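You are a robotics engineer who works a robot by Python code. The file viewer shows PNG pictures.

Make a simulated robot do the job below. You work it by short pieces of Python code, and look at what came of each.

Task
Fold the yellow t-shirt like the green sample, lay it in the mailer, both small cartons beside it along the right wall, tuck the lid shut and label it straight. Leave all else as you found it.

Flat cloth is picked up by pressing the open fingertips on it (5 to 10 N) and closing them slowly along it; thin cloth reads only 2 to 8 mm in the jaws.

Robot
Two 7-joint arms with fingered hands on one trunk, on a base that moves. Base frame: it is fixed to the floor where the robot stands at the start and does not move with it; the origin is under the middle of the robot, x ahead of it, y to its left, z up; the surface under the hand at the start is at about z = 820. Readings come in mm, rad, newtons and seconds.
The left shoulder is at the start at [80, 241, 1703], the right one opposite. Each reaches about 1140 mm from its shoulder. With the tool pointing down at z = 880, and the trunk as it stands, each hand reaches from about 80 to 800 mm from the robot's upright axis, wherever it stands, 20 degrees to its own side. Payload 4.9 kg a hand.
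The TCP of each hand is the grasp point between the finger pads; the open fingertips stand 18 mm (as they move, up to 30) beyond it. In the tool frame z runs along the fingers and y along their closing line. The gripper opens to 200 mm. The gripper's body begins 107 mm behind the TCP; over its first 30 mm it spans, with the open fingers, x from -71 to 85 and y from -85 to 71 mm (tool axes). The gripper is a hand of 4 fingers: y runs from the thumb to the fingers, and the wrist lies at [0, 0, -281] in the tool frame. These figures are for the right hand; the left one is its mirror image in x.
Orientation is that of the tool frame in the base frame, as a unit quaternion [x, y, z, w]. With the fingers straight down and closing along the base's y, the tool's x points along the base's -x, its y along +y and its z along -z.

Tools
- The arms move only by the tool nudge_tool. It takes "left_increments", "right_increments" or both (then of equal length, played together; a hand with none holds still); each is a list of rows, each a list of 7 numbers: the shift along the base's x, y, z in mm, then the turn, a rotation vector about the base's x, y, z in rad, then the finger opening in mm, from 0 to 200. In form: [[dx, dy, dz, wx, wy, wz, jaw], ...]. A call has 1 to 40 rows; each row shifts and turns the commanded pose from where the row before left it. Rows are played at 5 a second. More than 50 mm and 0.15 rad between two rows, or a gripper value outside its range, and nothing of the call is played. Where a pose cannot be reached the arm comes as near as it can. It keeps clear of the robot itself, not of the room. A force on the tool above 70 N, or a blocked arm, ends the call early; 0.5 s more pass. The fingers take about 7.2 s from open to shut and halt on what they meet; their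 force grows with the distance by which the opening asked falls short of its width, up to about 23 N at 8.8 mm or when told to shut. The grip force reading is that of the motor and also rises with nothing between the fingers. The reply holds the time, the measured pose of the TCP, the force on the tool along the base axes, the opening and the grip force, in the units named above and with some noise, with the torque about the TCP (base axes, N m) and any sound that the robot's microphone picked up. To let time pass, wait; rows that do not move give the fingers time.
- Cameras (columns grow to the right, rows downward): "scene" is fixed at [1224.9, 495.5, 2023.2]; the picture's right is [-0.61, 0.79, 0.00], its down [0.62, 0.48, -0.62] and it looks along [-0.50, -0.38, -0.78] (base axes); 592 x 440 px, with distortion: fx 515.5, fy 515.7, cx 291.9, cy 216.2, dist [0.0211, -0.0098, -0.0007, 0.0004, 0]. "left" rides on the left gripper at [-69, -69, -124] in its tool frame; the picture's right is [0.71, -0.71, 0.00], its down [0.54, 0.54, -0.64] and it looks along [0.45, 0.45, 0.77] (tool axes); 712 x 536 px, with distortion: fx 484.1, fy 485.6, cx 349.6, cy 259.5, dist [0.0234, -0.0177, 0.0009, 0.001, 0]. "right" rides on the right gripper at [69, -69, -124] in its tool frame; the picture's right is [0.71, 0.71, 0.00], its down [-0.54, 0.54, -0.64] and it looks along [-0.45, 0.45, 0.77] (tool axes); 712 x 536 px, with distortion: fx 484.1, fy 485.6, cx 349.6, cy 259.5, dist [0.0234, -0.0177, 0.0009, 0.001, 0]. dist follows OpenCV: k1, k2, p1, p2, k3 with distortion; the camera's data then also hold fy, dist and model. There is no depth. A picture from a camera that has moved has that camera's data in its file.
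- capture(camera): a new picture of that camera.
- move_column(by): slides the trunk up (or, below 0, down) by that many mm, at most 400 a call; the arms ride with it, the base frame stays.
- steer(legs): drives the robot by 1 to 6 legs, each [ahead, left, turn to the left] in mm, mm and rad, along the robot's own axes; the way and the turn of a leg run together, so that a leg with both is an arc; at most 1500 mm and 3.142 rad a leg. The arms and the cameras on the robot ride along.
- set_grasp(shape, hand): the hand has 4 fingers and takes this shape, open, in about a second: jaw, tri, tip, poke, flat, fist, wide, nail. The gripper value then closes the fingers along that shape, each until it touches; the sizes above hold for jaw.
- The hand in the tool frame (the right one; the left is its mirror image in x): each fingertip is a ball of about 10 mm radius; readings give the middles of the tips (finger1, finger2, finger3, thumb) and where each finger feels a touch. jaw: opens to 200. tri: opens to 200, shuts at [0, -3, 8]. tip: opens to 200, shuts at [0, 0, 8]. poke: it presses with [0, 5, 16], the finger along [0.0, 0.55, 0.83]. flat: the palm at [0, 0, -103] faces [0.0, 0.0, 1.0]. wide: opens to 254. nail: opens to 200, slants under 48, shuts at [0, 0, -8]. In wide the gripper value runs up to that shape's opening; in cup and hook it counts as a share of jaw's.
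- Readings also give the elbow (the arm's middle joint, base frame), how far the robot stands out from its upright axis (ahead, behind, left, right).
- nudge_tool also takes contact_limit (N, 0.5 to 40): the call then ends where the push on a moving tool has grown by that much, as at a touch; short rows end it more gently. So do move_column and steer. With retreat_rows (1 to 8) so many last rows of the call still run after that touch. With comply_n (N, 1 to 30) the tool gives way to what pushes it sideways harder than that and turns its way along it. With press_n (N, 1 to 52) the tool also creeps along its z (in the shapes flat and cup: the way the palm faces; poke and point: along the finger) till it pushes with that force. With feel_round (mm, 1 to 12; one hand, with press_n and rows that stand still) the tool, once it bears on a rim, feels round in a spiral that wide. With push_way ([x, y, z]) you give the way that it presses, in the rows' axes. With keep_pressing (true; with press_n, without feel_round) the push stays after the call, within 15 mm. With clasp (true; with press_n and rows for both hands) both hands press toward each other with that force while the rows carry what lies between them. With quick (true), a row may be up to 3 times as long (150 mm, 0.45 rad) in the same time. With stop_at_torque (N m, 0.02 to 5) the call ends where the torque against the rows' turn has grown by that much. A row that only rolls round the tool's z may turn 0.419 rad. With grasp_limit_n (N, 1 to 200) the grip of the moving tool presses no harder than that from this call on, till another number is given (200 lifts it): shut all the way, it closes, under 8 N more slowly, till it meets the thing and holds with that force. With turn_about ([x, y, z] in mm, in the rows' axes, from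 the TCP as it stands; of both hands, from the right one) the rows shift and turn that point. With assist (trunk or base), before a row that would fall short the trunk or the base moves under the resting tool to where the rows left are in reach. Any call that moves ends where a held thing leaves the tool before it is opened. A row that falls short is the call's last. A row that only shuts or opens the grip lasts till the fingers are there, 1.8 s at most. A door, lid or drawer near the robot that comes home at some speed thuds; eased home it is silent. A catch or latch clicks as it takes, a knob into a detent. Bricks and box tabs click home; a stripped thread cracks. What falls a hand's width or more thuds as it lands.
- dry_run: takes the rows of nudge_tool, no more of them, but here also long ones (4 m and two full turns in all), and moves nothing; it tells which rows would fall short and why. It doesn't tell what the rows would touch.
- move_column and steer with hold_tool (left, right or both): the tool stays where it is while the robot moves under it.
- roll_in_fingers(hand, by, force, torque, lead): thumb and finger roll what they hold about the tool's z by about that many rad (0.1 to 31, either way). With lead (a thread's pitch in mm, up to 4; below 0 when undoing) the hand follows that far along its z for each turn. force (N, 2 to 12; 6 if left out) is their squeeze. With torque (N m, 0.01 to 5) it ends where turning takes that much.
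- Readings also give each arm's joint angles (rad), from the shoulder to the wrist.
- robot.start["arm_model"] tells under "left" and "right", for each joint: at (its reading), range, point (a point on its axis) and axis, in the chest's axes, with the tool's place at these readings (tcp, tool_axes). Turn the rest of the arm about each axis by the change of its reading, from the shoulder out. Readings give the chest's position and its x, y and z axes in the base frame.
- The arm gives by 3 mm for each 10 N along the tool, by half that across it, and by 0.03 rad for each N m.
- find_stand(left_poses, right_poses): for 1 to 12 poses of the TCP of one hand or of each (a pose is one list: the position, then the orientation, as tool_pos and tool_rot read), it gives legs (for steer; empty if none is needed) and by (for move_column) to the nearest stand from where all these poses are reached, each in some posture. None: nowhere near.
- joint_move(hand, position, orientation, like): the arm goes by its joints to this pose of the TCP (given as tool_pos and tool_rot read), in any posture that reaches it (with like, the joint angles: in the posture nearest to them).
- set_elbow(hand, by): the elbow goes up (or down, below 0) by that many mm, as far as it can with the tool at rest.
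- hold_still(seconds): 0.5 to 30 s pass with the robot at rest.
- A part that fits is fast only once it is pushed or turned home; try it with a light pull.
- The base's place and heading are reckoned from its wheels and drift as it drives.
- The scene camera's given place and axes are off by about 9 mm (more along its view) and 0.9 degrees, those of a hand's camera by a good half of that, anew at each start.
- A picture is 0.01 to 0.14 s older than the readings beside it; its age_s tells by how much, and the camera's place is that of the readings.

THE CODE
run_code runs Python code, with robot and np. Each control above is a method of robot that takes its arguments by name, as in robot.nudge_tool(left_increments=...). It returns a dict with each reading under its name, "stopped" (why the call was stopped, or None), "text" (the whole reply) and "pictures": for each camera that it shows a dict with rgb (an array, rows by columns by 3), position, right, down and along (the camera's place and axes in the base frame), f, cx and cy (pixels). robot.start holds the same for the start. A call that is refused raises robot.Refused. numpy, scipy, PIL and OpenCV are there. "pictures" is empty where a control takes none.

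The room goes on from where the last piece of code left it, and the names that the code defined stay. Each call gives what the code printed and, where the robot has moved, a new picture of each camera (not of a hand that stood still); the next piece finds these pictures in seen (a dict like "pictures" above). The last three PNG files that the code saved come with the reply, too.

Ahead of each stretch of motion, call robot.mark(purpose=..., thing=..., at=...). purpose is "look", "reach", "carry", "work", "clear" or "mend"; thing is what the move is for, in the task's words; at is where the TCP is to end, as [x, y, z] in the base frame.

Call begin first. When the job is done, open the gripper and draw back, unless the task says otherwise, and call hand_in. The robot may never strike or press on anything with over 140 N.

Request:
begin()

```text
The code runs in /workdir/runs/start0.
t: 0.0
left_tool_pos: [598.3, 317.4, 1120.4]
left_tool_rot: [0.0, 1.0, -0.001, -0.001]
left_force: [0.0, 0.0, 0.0]
left_torque: [0.0, 0.0, 0.0]
left_gripper_width: 199.9
left_finger_force: 0.1
left_shape: jaw
left_fingertips: [[-109.6, -0.1, 7.7], [0.2, 110.4, 8.6], [110.0, 0.2, 7.7], [-0.3, -110.5, 7.9]]
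left_joint angles: [1.204, 0.745, -1.604, 1.798, 0.756, -1.712, 2.117]
left_elbow: [227.0, 508.0, 1373.0]
right_tool_pos: [489.9, -542.1, 1090.0]
right_tool_rot: [0.0, 1.0, 0.0, -0.001]
right_force: [0.0, 0.0, 0.0]
right_torque: [0.0, 0.0, 0.0]
right_gripper_width: 199.9
right_finger_force: 0.0
right_shape: jaw
right_fingertips: [[108.6, -0.2, 8.3], [0.6, 108.9, 7.6], [-108.3, -0.2, 9.3], [-0.2, -109.8, 8.1]]
right_joint angles: [-1.395, -0.66, 1.517, 1.787, 0.667, -1.709, -1.569]
right_elbow: [73.0, -516.0, 1348.0]
trunk travel left (down, up): [-721.0, 119.0]
robot x, y, heading: [-3.1, 4.8, 0.001]
stands out: [720.0, 300.0, 600.0, 660.0]
chest position: [5.1, -0.9, 1702.7]
chest axes: [[1.0, 0.0001, -0.003], [-0.0001, 1.0, 0.0005], [0.003, -0.0005, 1.0]]
at 0 s; pictures: scene, right, left
```

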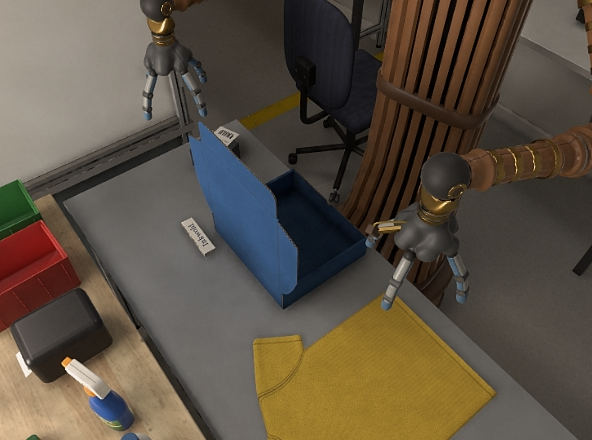

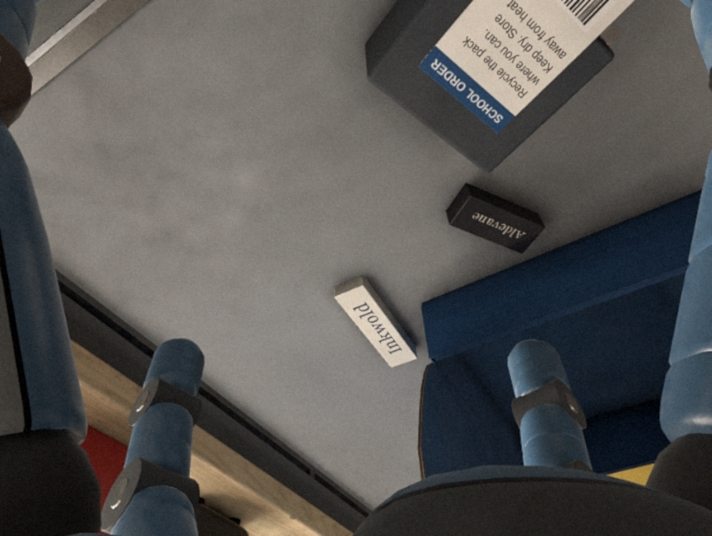

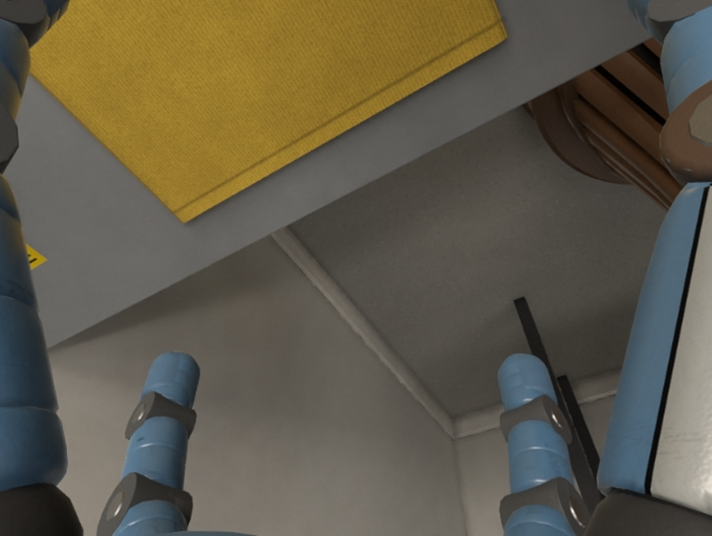

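```python
import numpy as np, cv2, json
from PIL import Image
print(robot.start.keys())
for k,v in robot.start['pictures'].items():
    print(k, {kk:(vv if kk!='rgb' else vv.shape) for kk,vv in v.items()})
print(robot.start['arm_model'])
def save(name, rgb, s=2):
    im=Image.fromarray(np.asarray(rgb).astype(np.uint8))
    im=im.resize((int(im.width*s),int(im.height*s)),Image.LANCZOS)
    im.save(name)
P=robot.start['pictures']
save('s0.png',P['scene']['rgb'],3)
save('l0.png',P['left']['rgb'],2)
save('r0.png',P['right']['rgb'],2)
print([m for m in dir(robot) if not m.startswith('_')])
```

```text
dict_keys(['stopped', 'text', 't', 'left_tool_pos', 'left_tool_rot', 'left_force', 'left_torque', 'left_gripper_width', 'left_finger_force', 'left_shape', 'left_fingertips', 'left_joint angles', 'left_elbow', 'right_tool_pos', 'right_tool_rot', 'right_force', 'right_torque', 'right_gripper_width', 'right_finger_force', 'right_shape', 'right_fingertips', 'right_joint angles', 'right_elbow', 'trunk travel left (down, up)', 'robot x, y, heading', 'stands out', 'chest position', 'chest axes', 'pictures', 'arm_model'])
scene {'position': array([1224.9,  495.5, 2023.2]), 'right': array([-0.6092,  0.793 ,  0.    ]), 'down': array([ 0.6195,  0.4758, -0.6244]), 'along': array([-0.4952, -0.3803, -0.7811]), 'f': 515.5, 'cx': 291.9, 'cy': 216.2, 'fy': 515.7, 'dist': array([ 0.0211, -0.0098, -0.0007,  0.0004,  0.    ]), 'model': 'radial', 'age_s': 0.024, 'rgb': (440, 592, 3)}
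right {'position': array([ 421.6, -610.8, 1214. ]), 'right': array([-0.708 ,  0.7062,  0.0024]), 'down': array([0.5428, 0.5419, 0.6417]), 'along': array([ 0.4519,  0.4555, -0.767 ]), 'f': 484.1, 'cx': 349.6, 'cy': 259.5, 'fy': 485.6, 'dist': array([ 0.0234, -0.0177,  0.0009,  0.001 ,  0.    ]), 'model': 'radial', 'age_s': 0.04, 'rgb': (536, 712, 3)}
left {'position': array([ 668.5,  248. , 1244.4]), 'right': array([-0.7055, -0.7087,  0.0021]), 'down': array([-0.5416,  0.5411,  0.6432]), 'along': array([-0.457 ,  0.4527, -0.7657]), 'f': 484.1, 'cx': 349.6, 'cy': 259.5, 'fy': 485.6, 'dist': array([ 0.0234, -0.0177,  0.0009,  0.001 ,  0.    ]), 'model': 'radial', 'age_s': 0.04, 'rgb': (536, 712, 3)}
{'left': {'at': [1.20445, 0.74543, -1.60378, 1.79804, 0.7552, -1.71304, 2.11726], 'range': [[-1.8675, 1.8675], [-1.15192, 2.16421], [-2.56563, 2.56563], [0.03491, 2.56563], [-2.86234, 2.86234], [-2.00713, 2.00713], [-3.00197, 3.00197]], 'point': [[74.5, 241.9, 110.6], [74.9, 241.8, 0.2], [107.8, 326.7, -98.3], [222.8, 509.1, -329.0], [353.0, 463.2, -339.4], [590.3, 319.1, -298.3], [590.6, 319.0, -368.3]], 'axis': [[-0.003, 0.0005, 1.0], [0.9337, -0.3582, 0.003], [-0.2451, -0.6329, 0.7344], [-0.2918, -0.6743, -0.6784], [-0.8455, 0.5134, -0.1466], [-0.5189, -0.8548, -0.0005], [-0.0044, 0.0021, 1.0]], 'slides': [False, False, False, False, False, False, False], 'tcp': [591.6, 318.5, -579.0], 'tool_axes': [[-1.0, -0.0008, -0.0044], [-0.0008, 1.0, -0.0021], [0.0044, -0.0021, -1.0]]}, 'right': {'at': [-1.39522, -0.65991, 1.51599, 1.78757, 0.66602, -1.70798, -1.56975], 'range': [[-1.8675, 1.8675], [-1.15192, 2.16421], [-2.56563, 2.56563], [0.03491, 2.56563], [-2.86234, 2.86234], [-2.00713, 2.00713], [-3.00197, 3.00197]], 'point': [[74.5, -240.0, 110.8], [74.9, -240.1, 0.5], [60.8, -321.1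, -105.5], [69.1, -515.7, -354.1], [204.4, -541.1, -367.8], [482.4, -540.8, -328.4], [482.6, -540.9, -398.4]], 'axis': [[0.003, -0.0005, -1.0], [0.9846, -0.1747, 0.003], [-0.1047, -0.6041, -0.79], [-0.0858, -0.7859, 0.6123], [0.9901, 0.0011, 0.1401], [0.001, -1.0, 0.0006], [0.0035, -0.0006, -1.0]], 'slides': [False, False, False, False, False, False, False], 'tcp': [483.3, -541.0, -609.2], 'tool_axes': [[-1.0, 0.0001, -0.0035], [0.0001, 1.0, -0.0006], [0.0035, -0.0006, -1.0]]}}
['Refused', 'start']
at 0 s; pictures: s0.png, l0.png, r0.png
```

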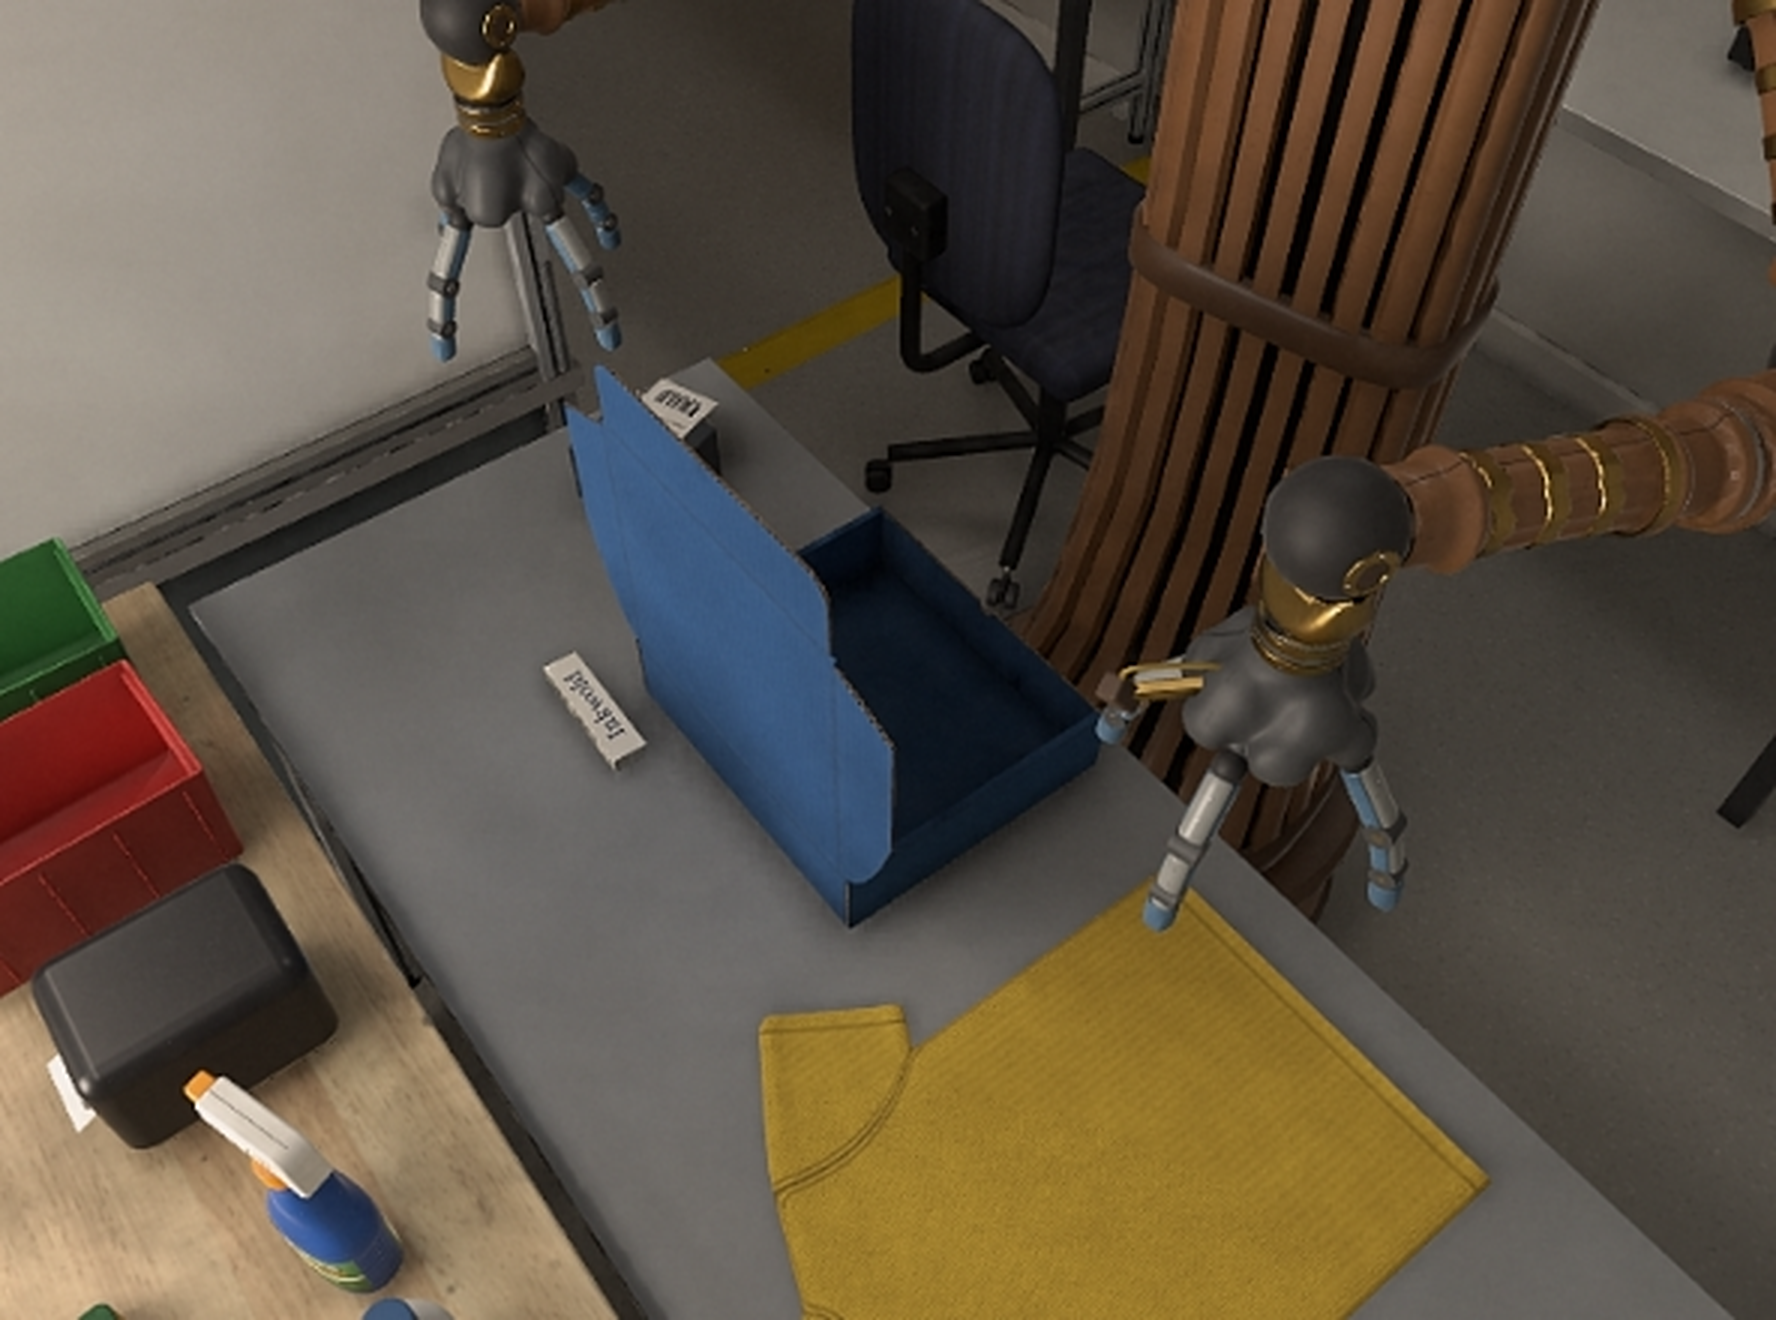

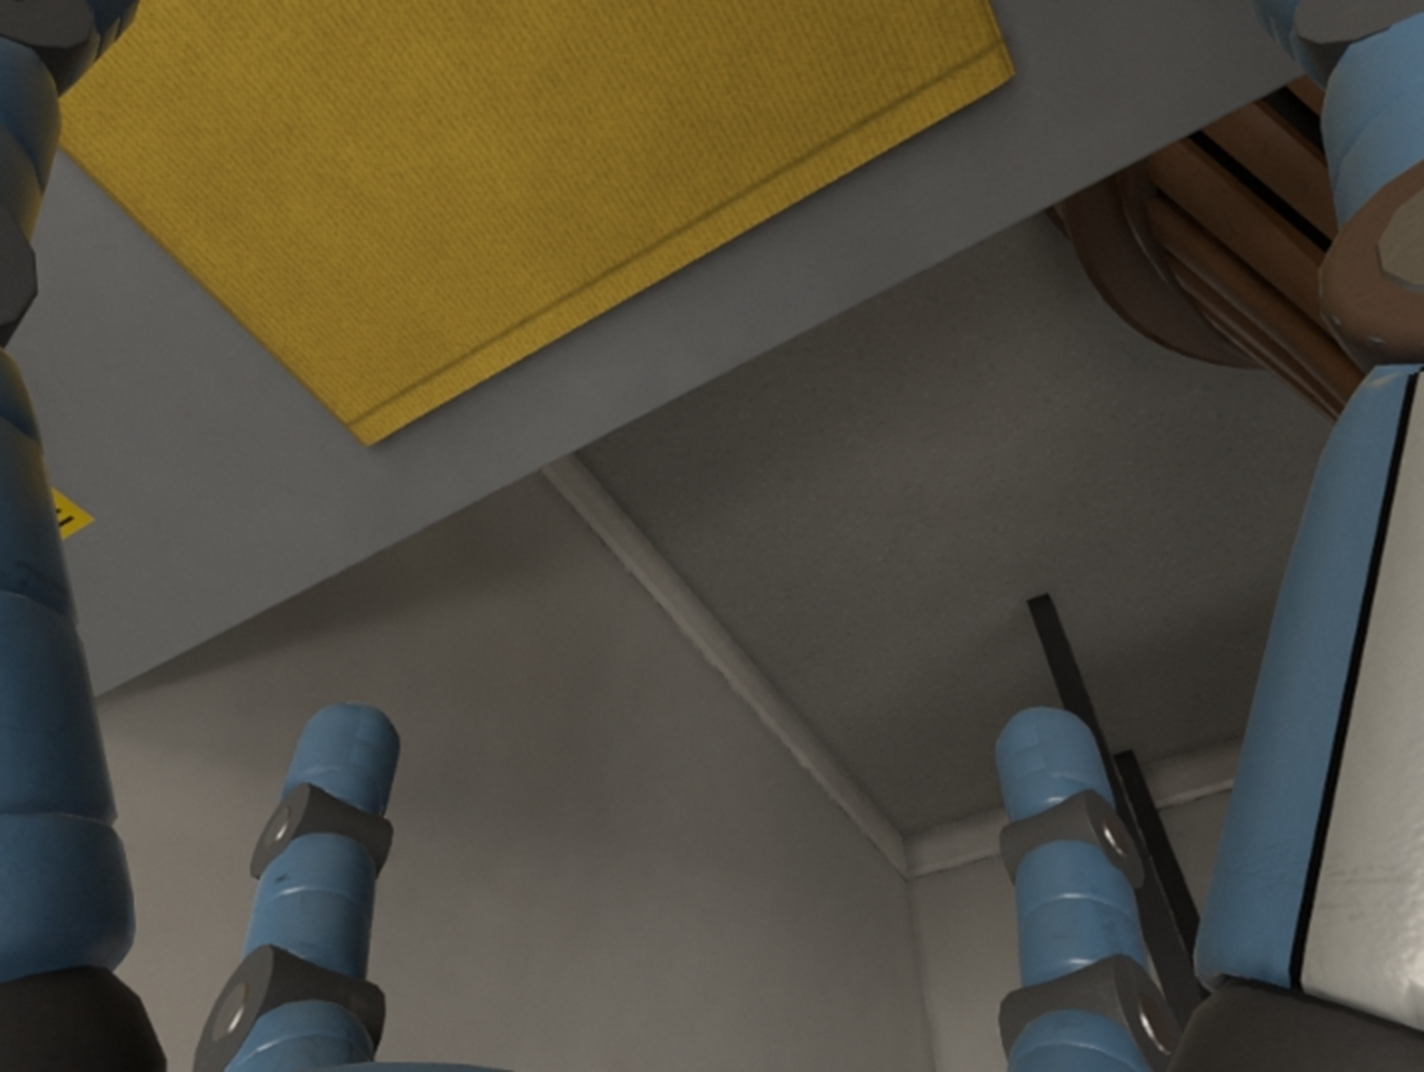

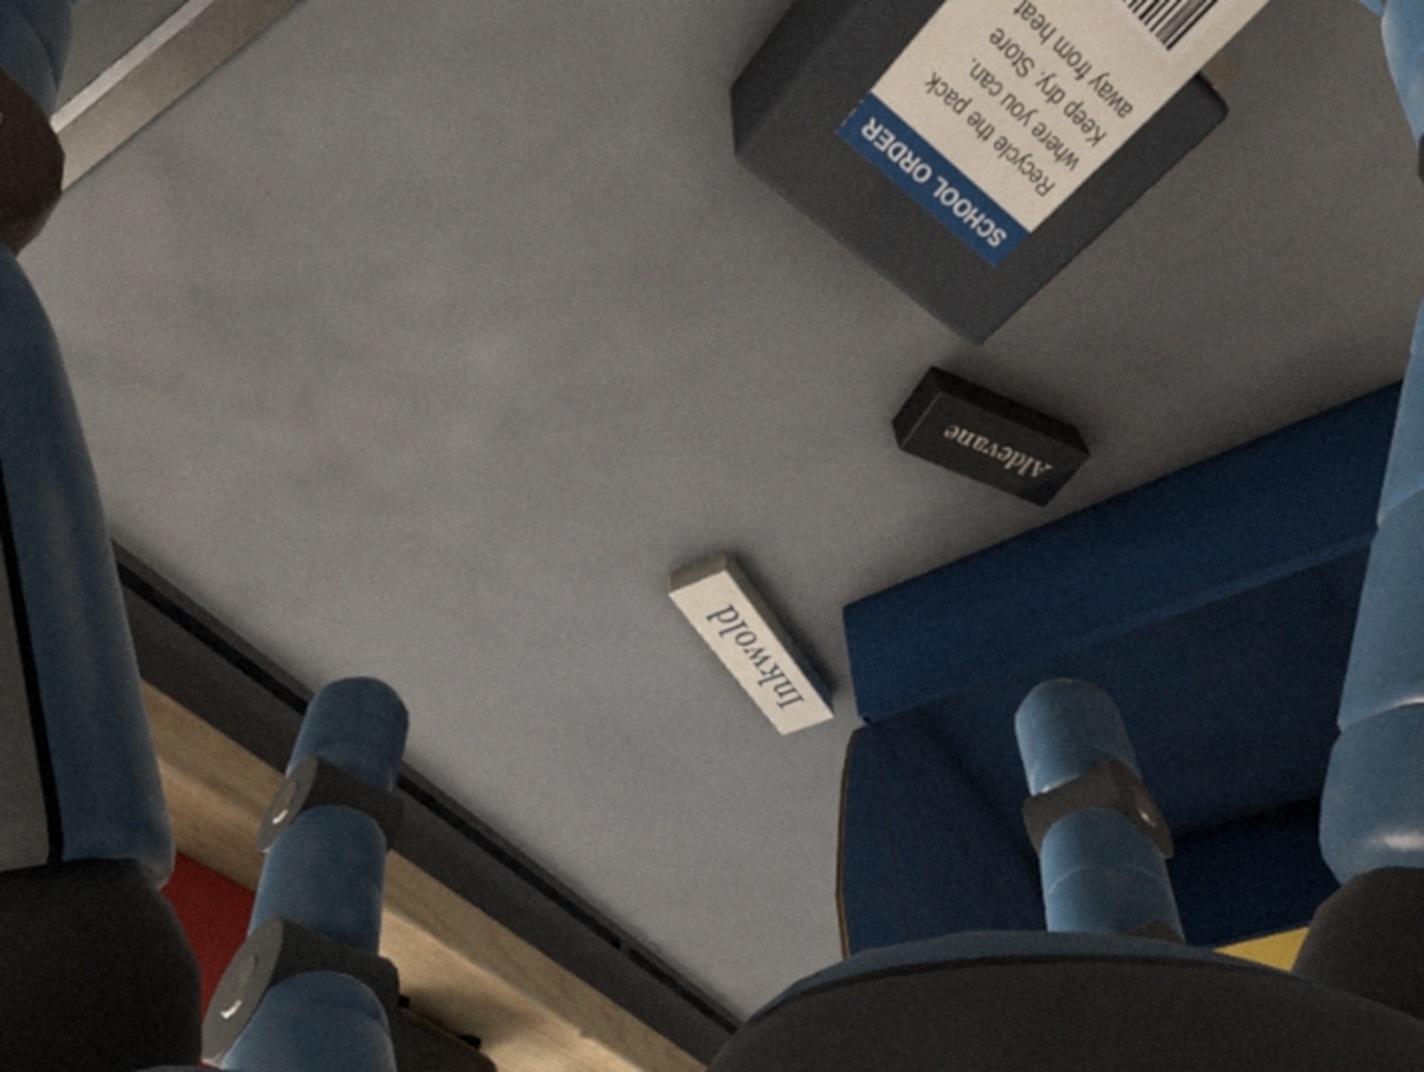

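```python
from scipy.spatial.transform import Rotation as Rot
def camR(c): return np.array([c['right'],c['down'],c['along']],float)
def Kof(c): return np.array([[c['f'],0,c['cx']],[0,c.get('fy',c['f']),c['cy']],[0,0,1]],float)
def proj(c,X):
    X=np.asarray(X,float).reshape(-1,3)
    Y=(X-np.asarray(c['position']))@camR(c).T
    x=Y[:,0]/Y[:,2]; y=Y[:,1]/Y[:,2]
    k1,k2,p1,p2,k3=c['dist']
    r2=x*x+y*y
    r2c=np.minimum(r2,2.0)
    d=1+k1*r2c+k2*r2c**2+k3*r2c**3
    xd=x*d+2*p1*x*y+p2*(r2+2*x*x); yd=y*d+p1*(r2+2*y*y)+2*p2*x*y
    uv=np.stack([c['f']*xd+c['cx'],c['fy']*yd+c['cy']],1)
    uv[Y[:,2]<=1]=-1e4
    return uv
def ray(c,uv):
    p=cv2.undistortPoints(np.asarray(uv,float).reshape(-1,1,2),Kof(c),np.asarray(c['dist'],float)).reshape(-1,2)
    d=np.c_[p,np.ones(len(p))]@camR(c)
    return d/np.linalg.norm(d,axis=1,keepdims=True)
def onz(c,uv,z):
    d=ray(c,uv); o=np.asarray(c['position'],float)
    t=(z-o[2])/d[:,2]
    return np.round(o+d*t[:,None],1)
def tri(obs):
    A=np.zeros((3,3)); b=np.zeros(3); L=[]
    for c,uv in obs:
        d=ray(c,uv)[0]; o=np.asarray(c['position'],float)
        M=np.eye(3)-np.outer(d,d); A+=M; b+=M@o; L.append((M,o))
    X=np.linalg.solve(A,b)
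    return np.round(X,1),[round(float(np.linalg.norm(M@(X-o))),1) for M,o in L]
def ortho(c,z,xr,yr,s=1.0,grid=50,gain=1.0,name=None):
    # picture: up = +x, left = +y
    xs=np.arange(xr[1],xr[0],-1/s); ys=np.arange(yr[1],yr[0],-1/s)
    Xg,Yg=np.meshgrid(xs,ys,indexing='ij')
    uv=proj(c,np.stack([Xg.ravel(),Yg.ravel(),np.full(Xg.size,z)],1)).reshape(*Xg.shape,2).astype(np.float32)
    im=cv2.remap(np.asarray(c['rgb']).astype(np.uint8),uv[...,0],uv[...,1],cv2.INTER_CUBIC)
    im=np.clip(im.astype(float)*gain,0,255).astype(np.uint8)
    if grid:
        ov=im.copy()
        for x in range(int(np.ceil(xr[0]/grid)*grid),int(xr[1])+1,grid):
            r=int(round((xr[1]-x)*s)); cv2.line(ov,(0,r),(im.shape[1],r),(255,255,255),1)
        for y in range(int(np.ceil(yr[0]/grid)*grid),int(yr[1])+1,grid):
            q=int(round((yr[1]-y)*s)); cv2.line(ov,(q,0),(q,im.shape[0]),(255,255,255),1)
        im=cv2.addWeighted(ov,0.25,im,0.75,0)
        for x in range(int(np.ceil(xr[0]/grid)*grid),int(xr[1])+1,grid):
            r=int(round((xr[1]-x)*s)); cv2.putText(im,str(x),(2,r-2),0,0.4,(0,255,255),1)
        for y in range(int(np.ceil(yr[0]/grid)*grid),int(yr[1])+1,grid):
            q=int(round((yr[1]-y)*s)); cv2.putText(im,str(y),(q+2,12),0,0.4,(0,255,255),1)
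    if name: Image.fromarray(im).save(name)
    return im
P0=P
ortho(P['scene'],820,(100,1100),(-800,900),0.9,name='o1.png')
ortho(P['left'],820,(100,900),(0,1200),1.0,name='o2.png')
ortho(P['right'],820,(100,1000),(-800,200),1.2,name='o3.png',gain=1.3)
```

```text
at 0 s; pictures: o1.png, o2.png, o3.png
```

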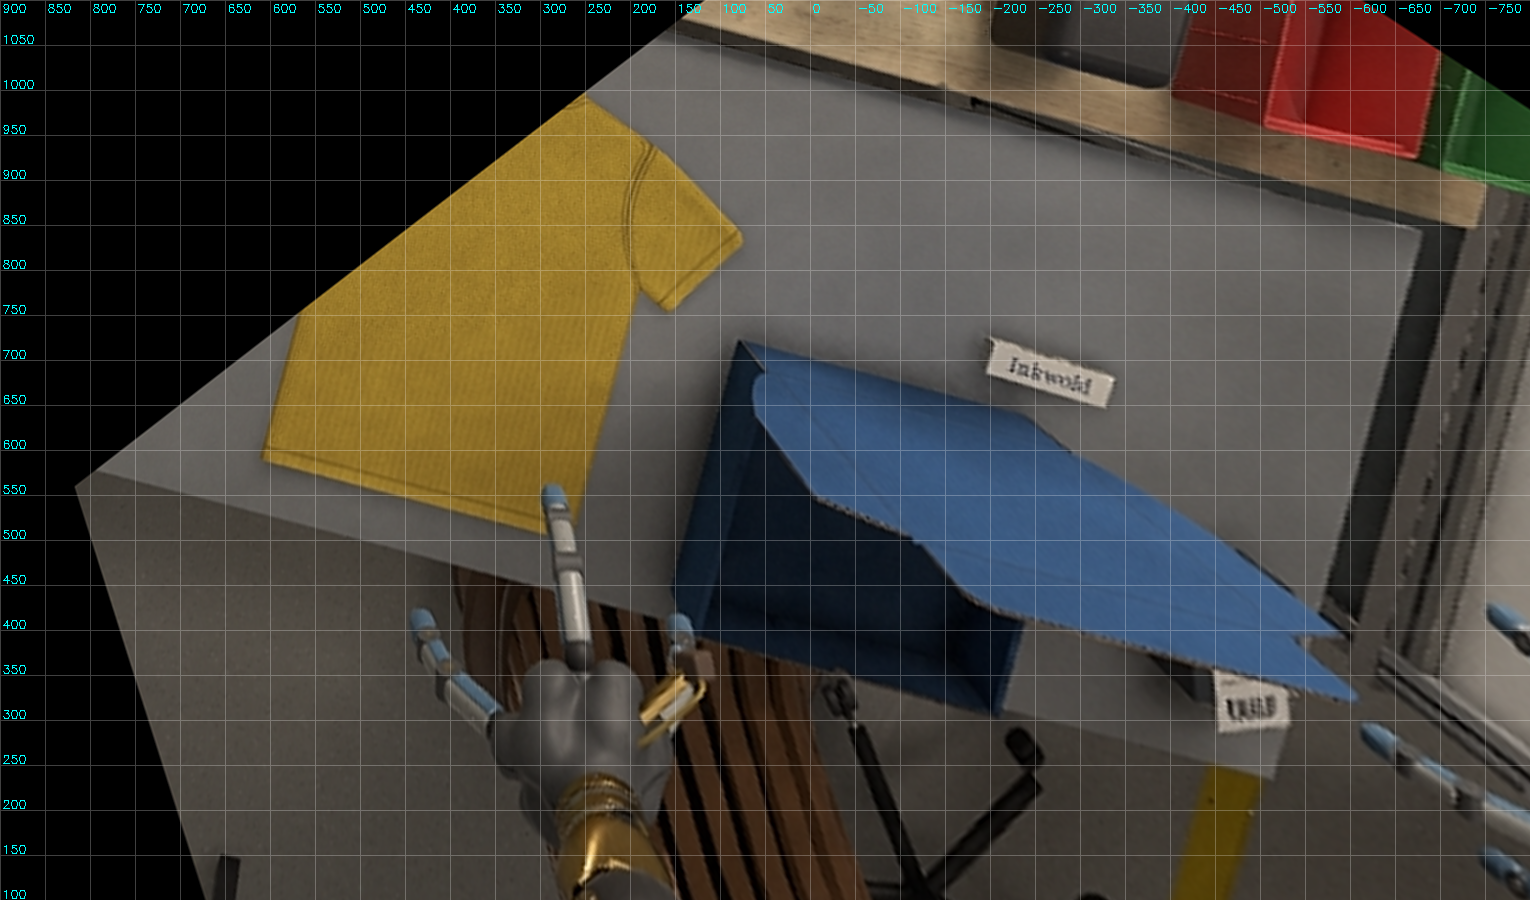

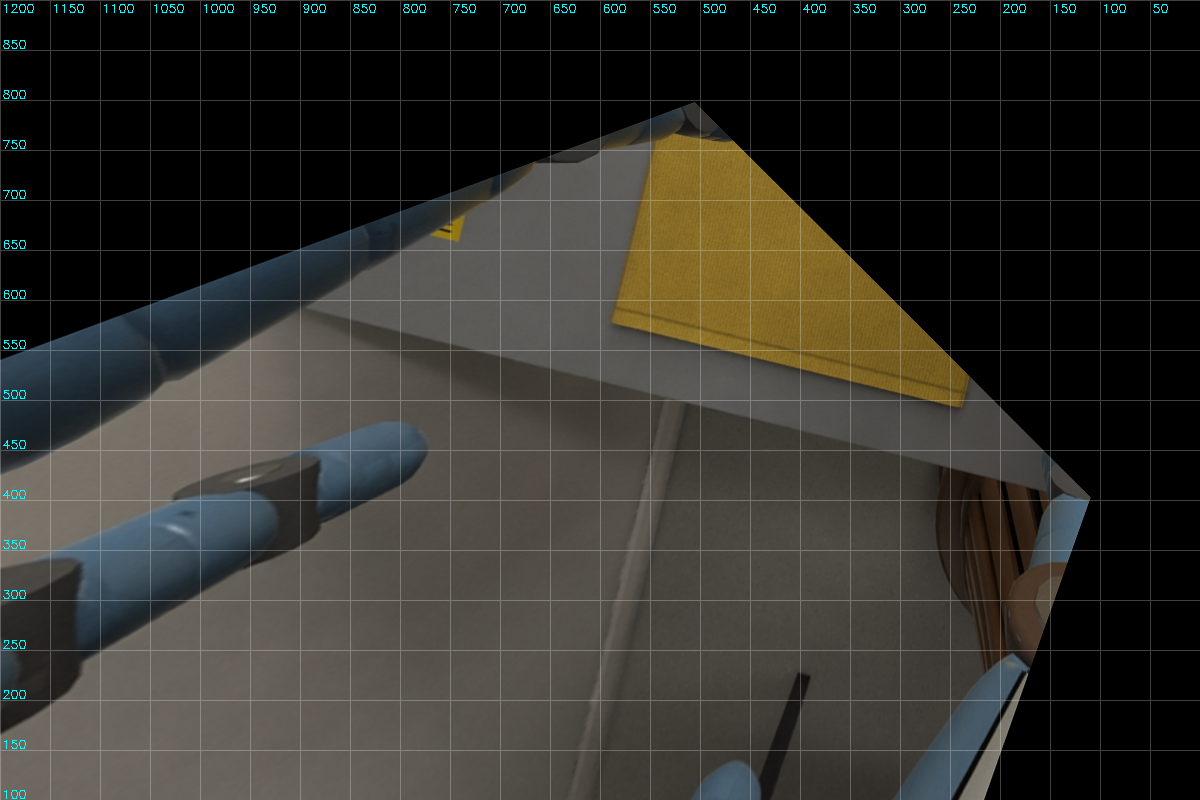

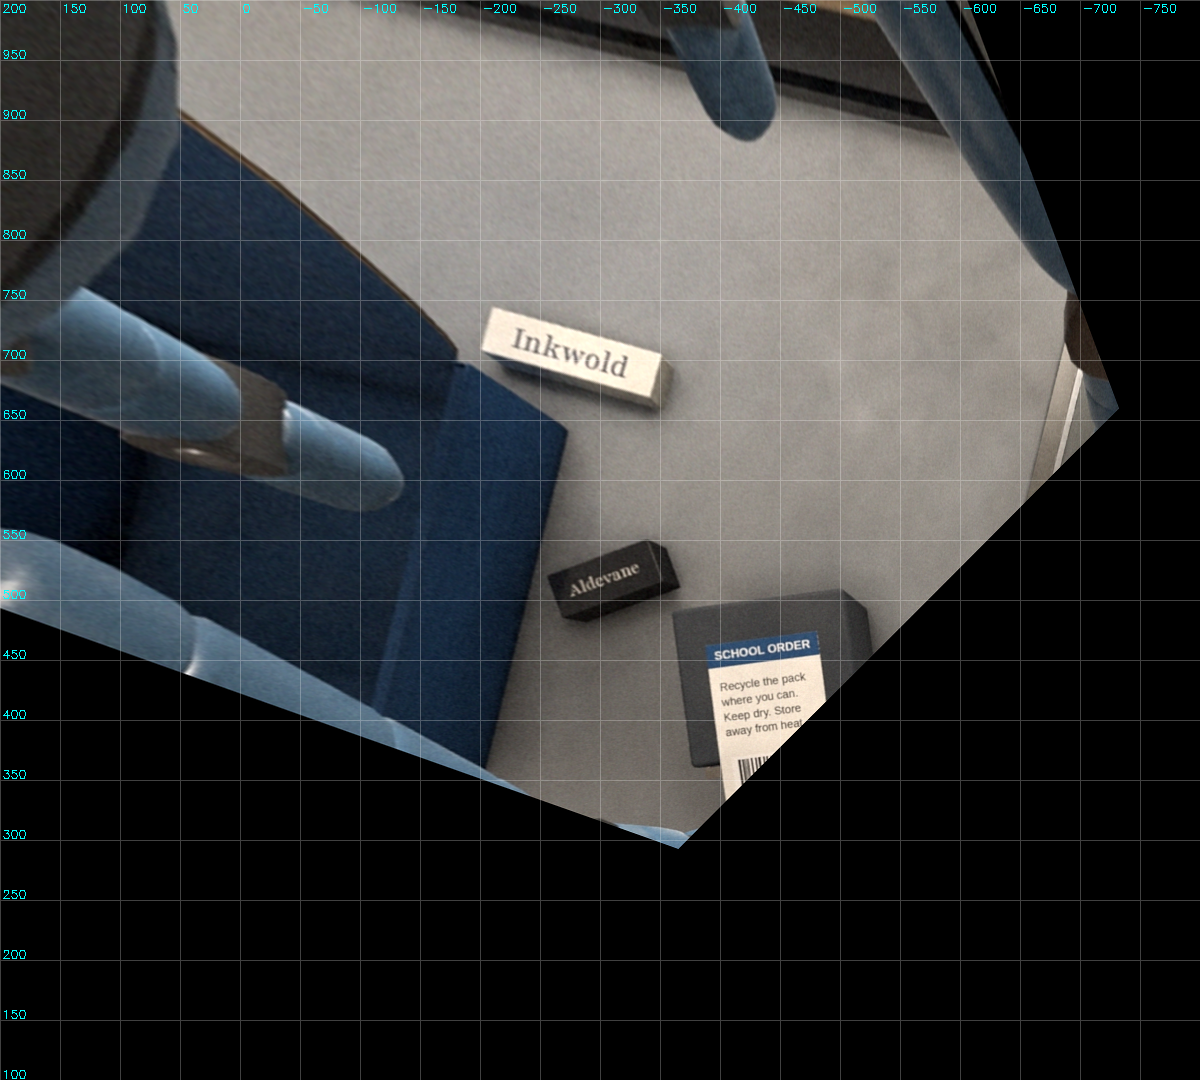

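```python
S,L,Rr=P['scene'],P['left'],P['right']
print('floor scene chair', onz(S,[(350,145),(293,160),(334,200),(327,125)],0))
print('dark leg scene', onz(S,[(577,273),(591,250)],0))
print('floor left', onz(L,[(273,235),(453,438),(519,298),(562,377),(615,393)],0))
# shirt hem corners
print(tri([(S,(1489/3-.33,1183/3-.33)),(L,(370/2-.25,446/2-.25))]))
# Inkwold corners
print(tri([(S,(575/3-.33,653/3-.33)),(Rr,(727/2-.25,569/2-.25))]))
print(tri([(S,(646/3-.33,742/3-.33)),(Rr,(833/2-.25,716/2-.25))]))
# box back right bottom corner
print(tri([(S,(646/3-.33,690/3-.33)),(Rr,(843/2-.25,606/2-.25))]))
for k in ['left','right']:
    print(k, robot.start[k+'_tool_pos'], robot.start[k+'_fingertips'])
def tipsW(r,h):
    Rm=Rot.from_quat(r[h+'_tool_rot']).as_matrix()
    return np.array(r[h+'_tool_pos'])+np.array(r[h+'_fingertips'])@Rm.T
print(proj(S,tipsW(robot.start,'left'))*3+1, proj(S,tipsW(robot.start,'right'))*3+1)
print(proj(L,tipsW(robot.start,'left'))*2+.5, proj(Rr,tipsW(robot.start,'right'))*2+.5)
ortho(S,0,(-1200,900),(-1500,1500),0.45,grid=200,name='o1.png',gain=1.4)
ortho(L,0,(-1200,900),(-500,2500),0.45,grid=200,name='o2.png',gain=1.4)
```

```text
floor scene chair [[-665.1 -542.7    0. ]
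 [-375.2 -725.8    0. ]
 [-274.6 -382.6    0. ]
 [-723.6 -742.3    0. ]]
dark leg scene [[-589.9  752.2   -0. ]
 [-758.8  761.1    0. ]]
floor left [[  172.9  1085.7     0. ]
 [-1221.3  1422.      0. ]
 [ -630.6   680.7     0. ]
 [-1155.9   806.4     0. ]
 [-1417.9   701.7     0. ]]
(array([571.3, 615.4, 783.2]), [2.7, 2.7])
(array([ 657.8, -333.6,  820.3]), [12.6, 12.6])
(array([ 696.2, -199.5,  824.8]), [11.3, 11.3])
(array([ 641. , -253.4,  804.8]), [11.0, 11.0])
left [598.3, 317.4, 1120.4] [[-109.6, -0.1, 7.7], [0.2, 110.4, 8.6], [110.0, 0.2, 7.7], [-0.3, -110.5, 7.9]]
right [489.9, -542.1, 1090.0] [[108.6, -0.2, 8.3], [0.6, 108.9, 7.6], [-108.3, -0.2, 9.3], [-0.2, -109.8, 8.1]]
[[1136.40742716  894.24635733]
 [1362.08841166  869.44542411]
 [1293.5433667   686.64700626]
 [1085.56298065  708.66453517]] [[567.17251889 219.86825738]
 [569.16093506 318.49681225]
 [402.14705437 333.67451316]
 [409.70315698 231.51151776]]
[[  44.10415948  -65.90515845]
 [ 347.81293243  745.95924059]
 [1051.58481255  750.25564   ]
 [1368.55000294  -71.80469018]] [[1354.30831409  -75.00297506]
 [1053.38721701  742.63722076]
 [ 349.53757401  735.58545044]
 [  33.81858881  -80.12366028]]
at 0 s; pictures: o1.png, o2.png
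```

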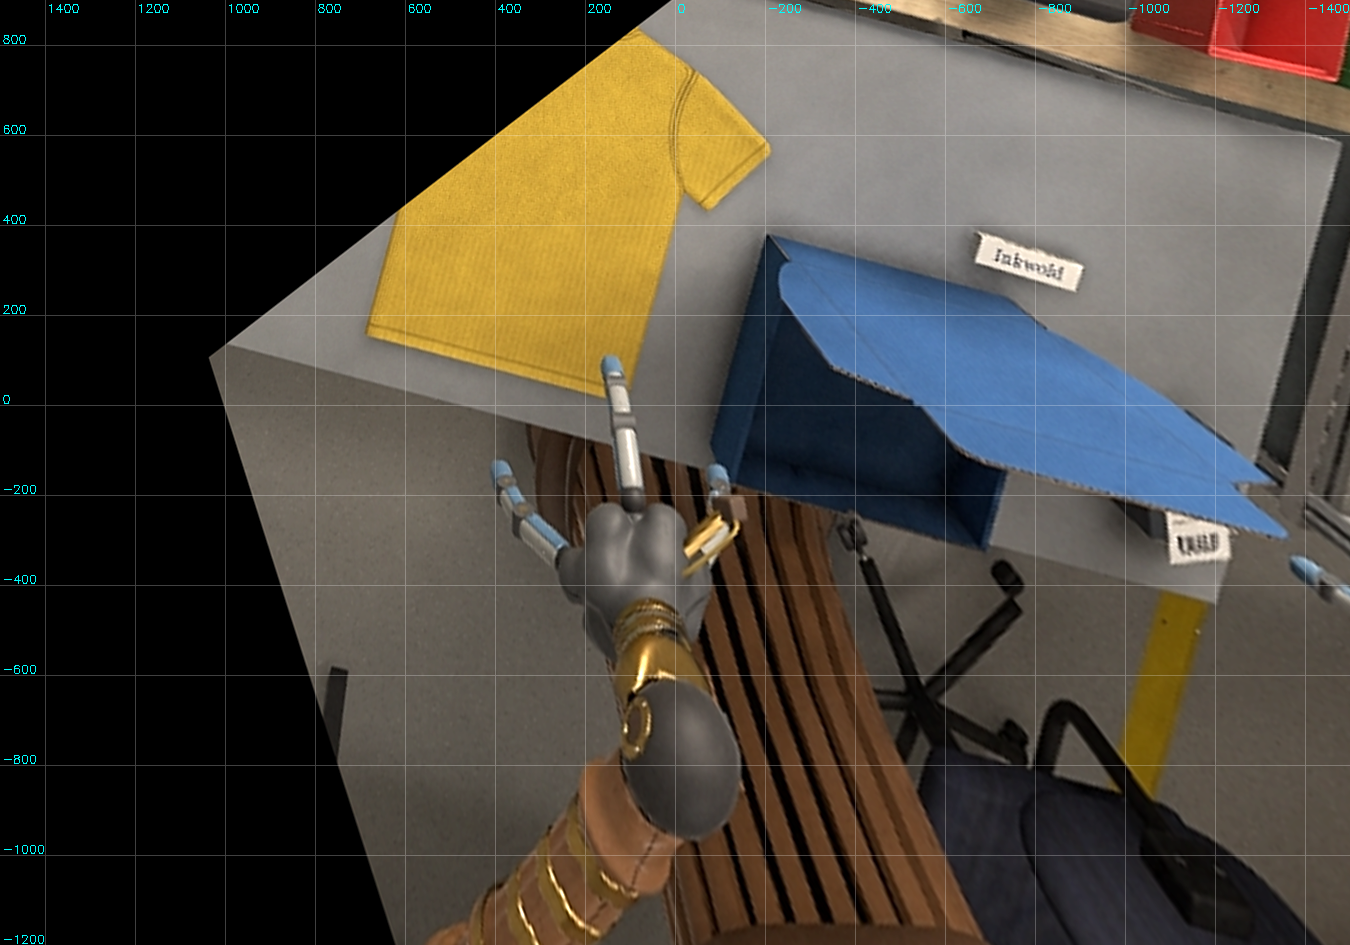

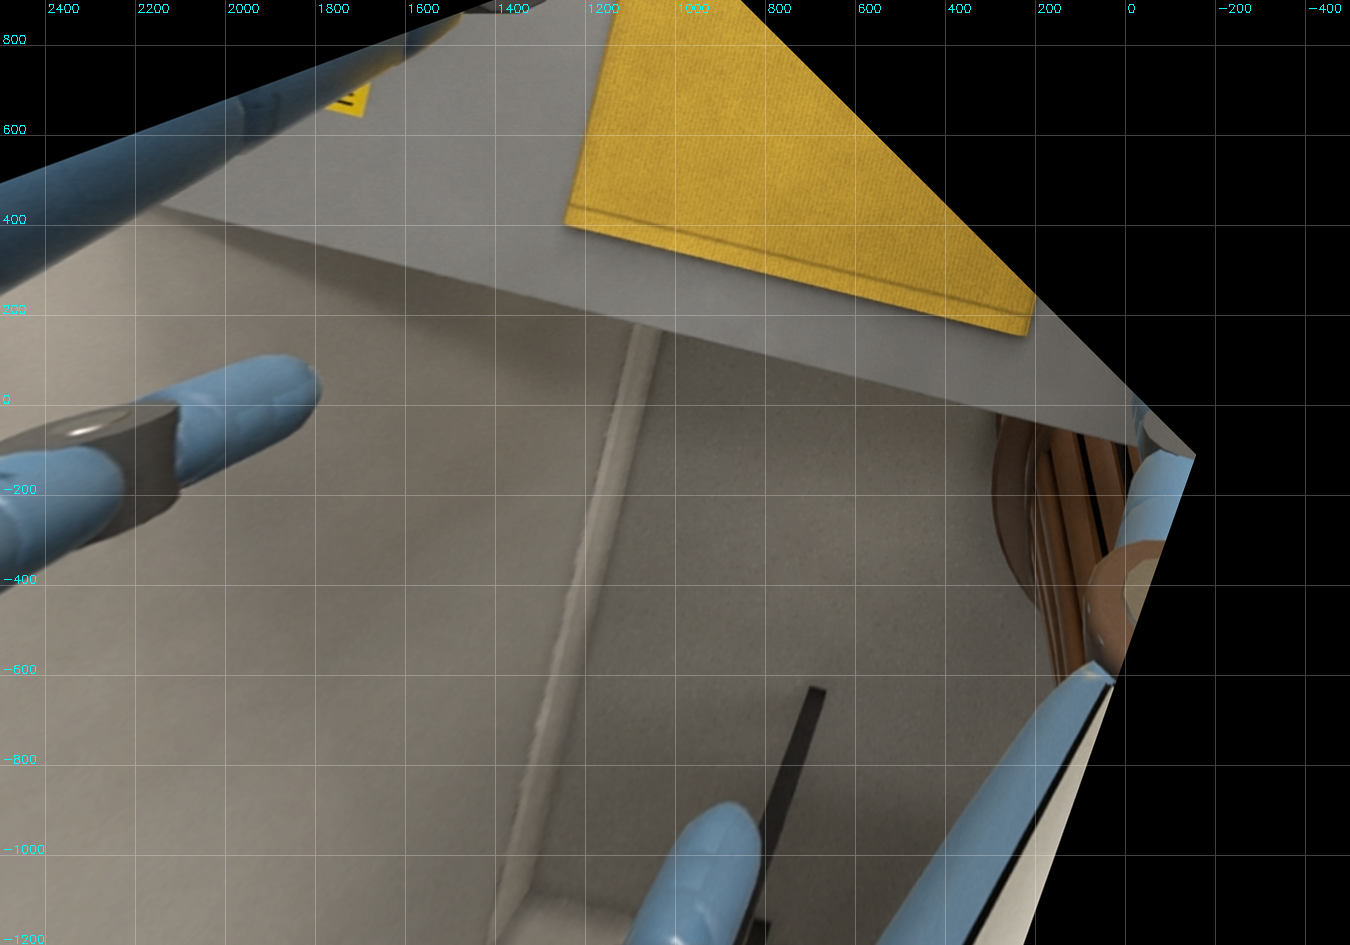

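```python
def crop(c,x0,y0,x1,y1,s=6,gain=1.0,gamma=1.0,name=None,step=10,pts=None):
    a=np.asarray(c['rgb']).astype(np.float32)
    x0=max(0,x0);y0=max(0,y0);x1=min(a.shape[1],x1);y1=min(a.shape[0],y1)
    a=a[y0:y1,x0:x1]
    a=np.clip((np.clip(a*gain,0,255)/255)**gamma*255,0,255).astype(np.uint8)
    im=cv2.resize(a,None,fx=s,fy=s,interpolation=cv2.INTER_CUBIC)
    for x in range(int(np.ceil(x0/step)*step),x1,step):
        q=int((x-x0+.5)*s); cv2.line(im,(q,0),(q,6),(0,255,255),1); cv2.putText(im,str(x),(q-10,18),0,0.35,(0,255,255),1)
    for y in range(int(np.ceil(y0/step)*step),y1,step):
        q=int((y-y0+.5)*s); cv2.line(im,(0,q),(6,q),(0,255,255),1); cv2.putText(im,str(y),(8,q+4),0,0.35,(0,255,255),1)
    if pts is not None:
        for p in np.asarray(pts).reshape(-1,2):
            cv2.circle(im,(int((p[0]-x0+.5)*s),int((p[1]-y0+.5)*s)),3,(255,0,0),1)
    if name: Image.fromarray(im).save(name)
    return im
def avgcap(cam,n=6):
    cs=[robot.capture(camera=cam)['pictures'][cam] for i in range(n)]
    c=dict(cs[-1]); c['rgb']=np.mean([np.asarray(k['rgb'],float) for k in cs],0)
    return c
S=avgcap('scene'); Rr=avgcap('right'); L=avgcap('left')
S0,R0,L0=S,Rr,L
crop(S,130,60,290,240,7,gamma=0.75,name='c1.png')
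crop(S,240,150,480,330,6,gamma=0.7,name='c2.png')
crop(Rr,320,0,712,500,3,gamma=0.6,name='c3.png',step=20)
```

```text
at 0 s; pictures: c1.png, c2.png, c3.png
```

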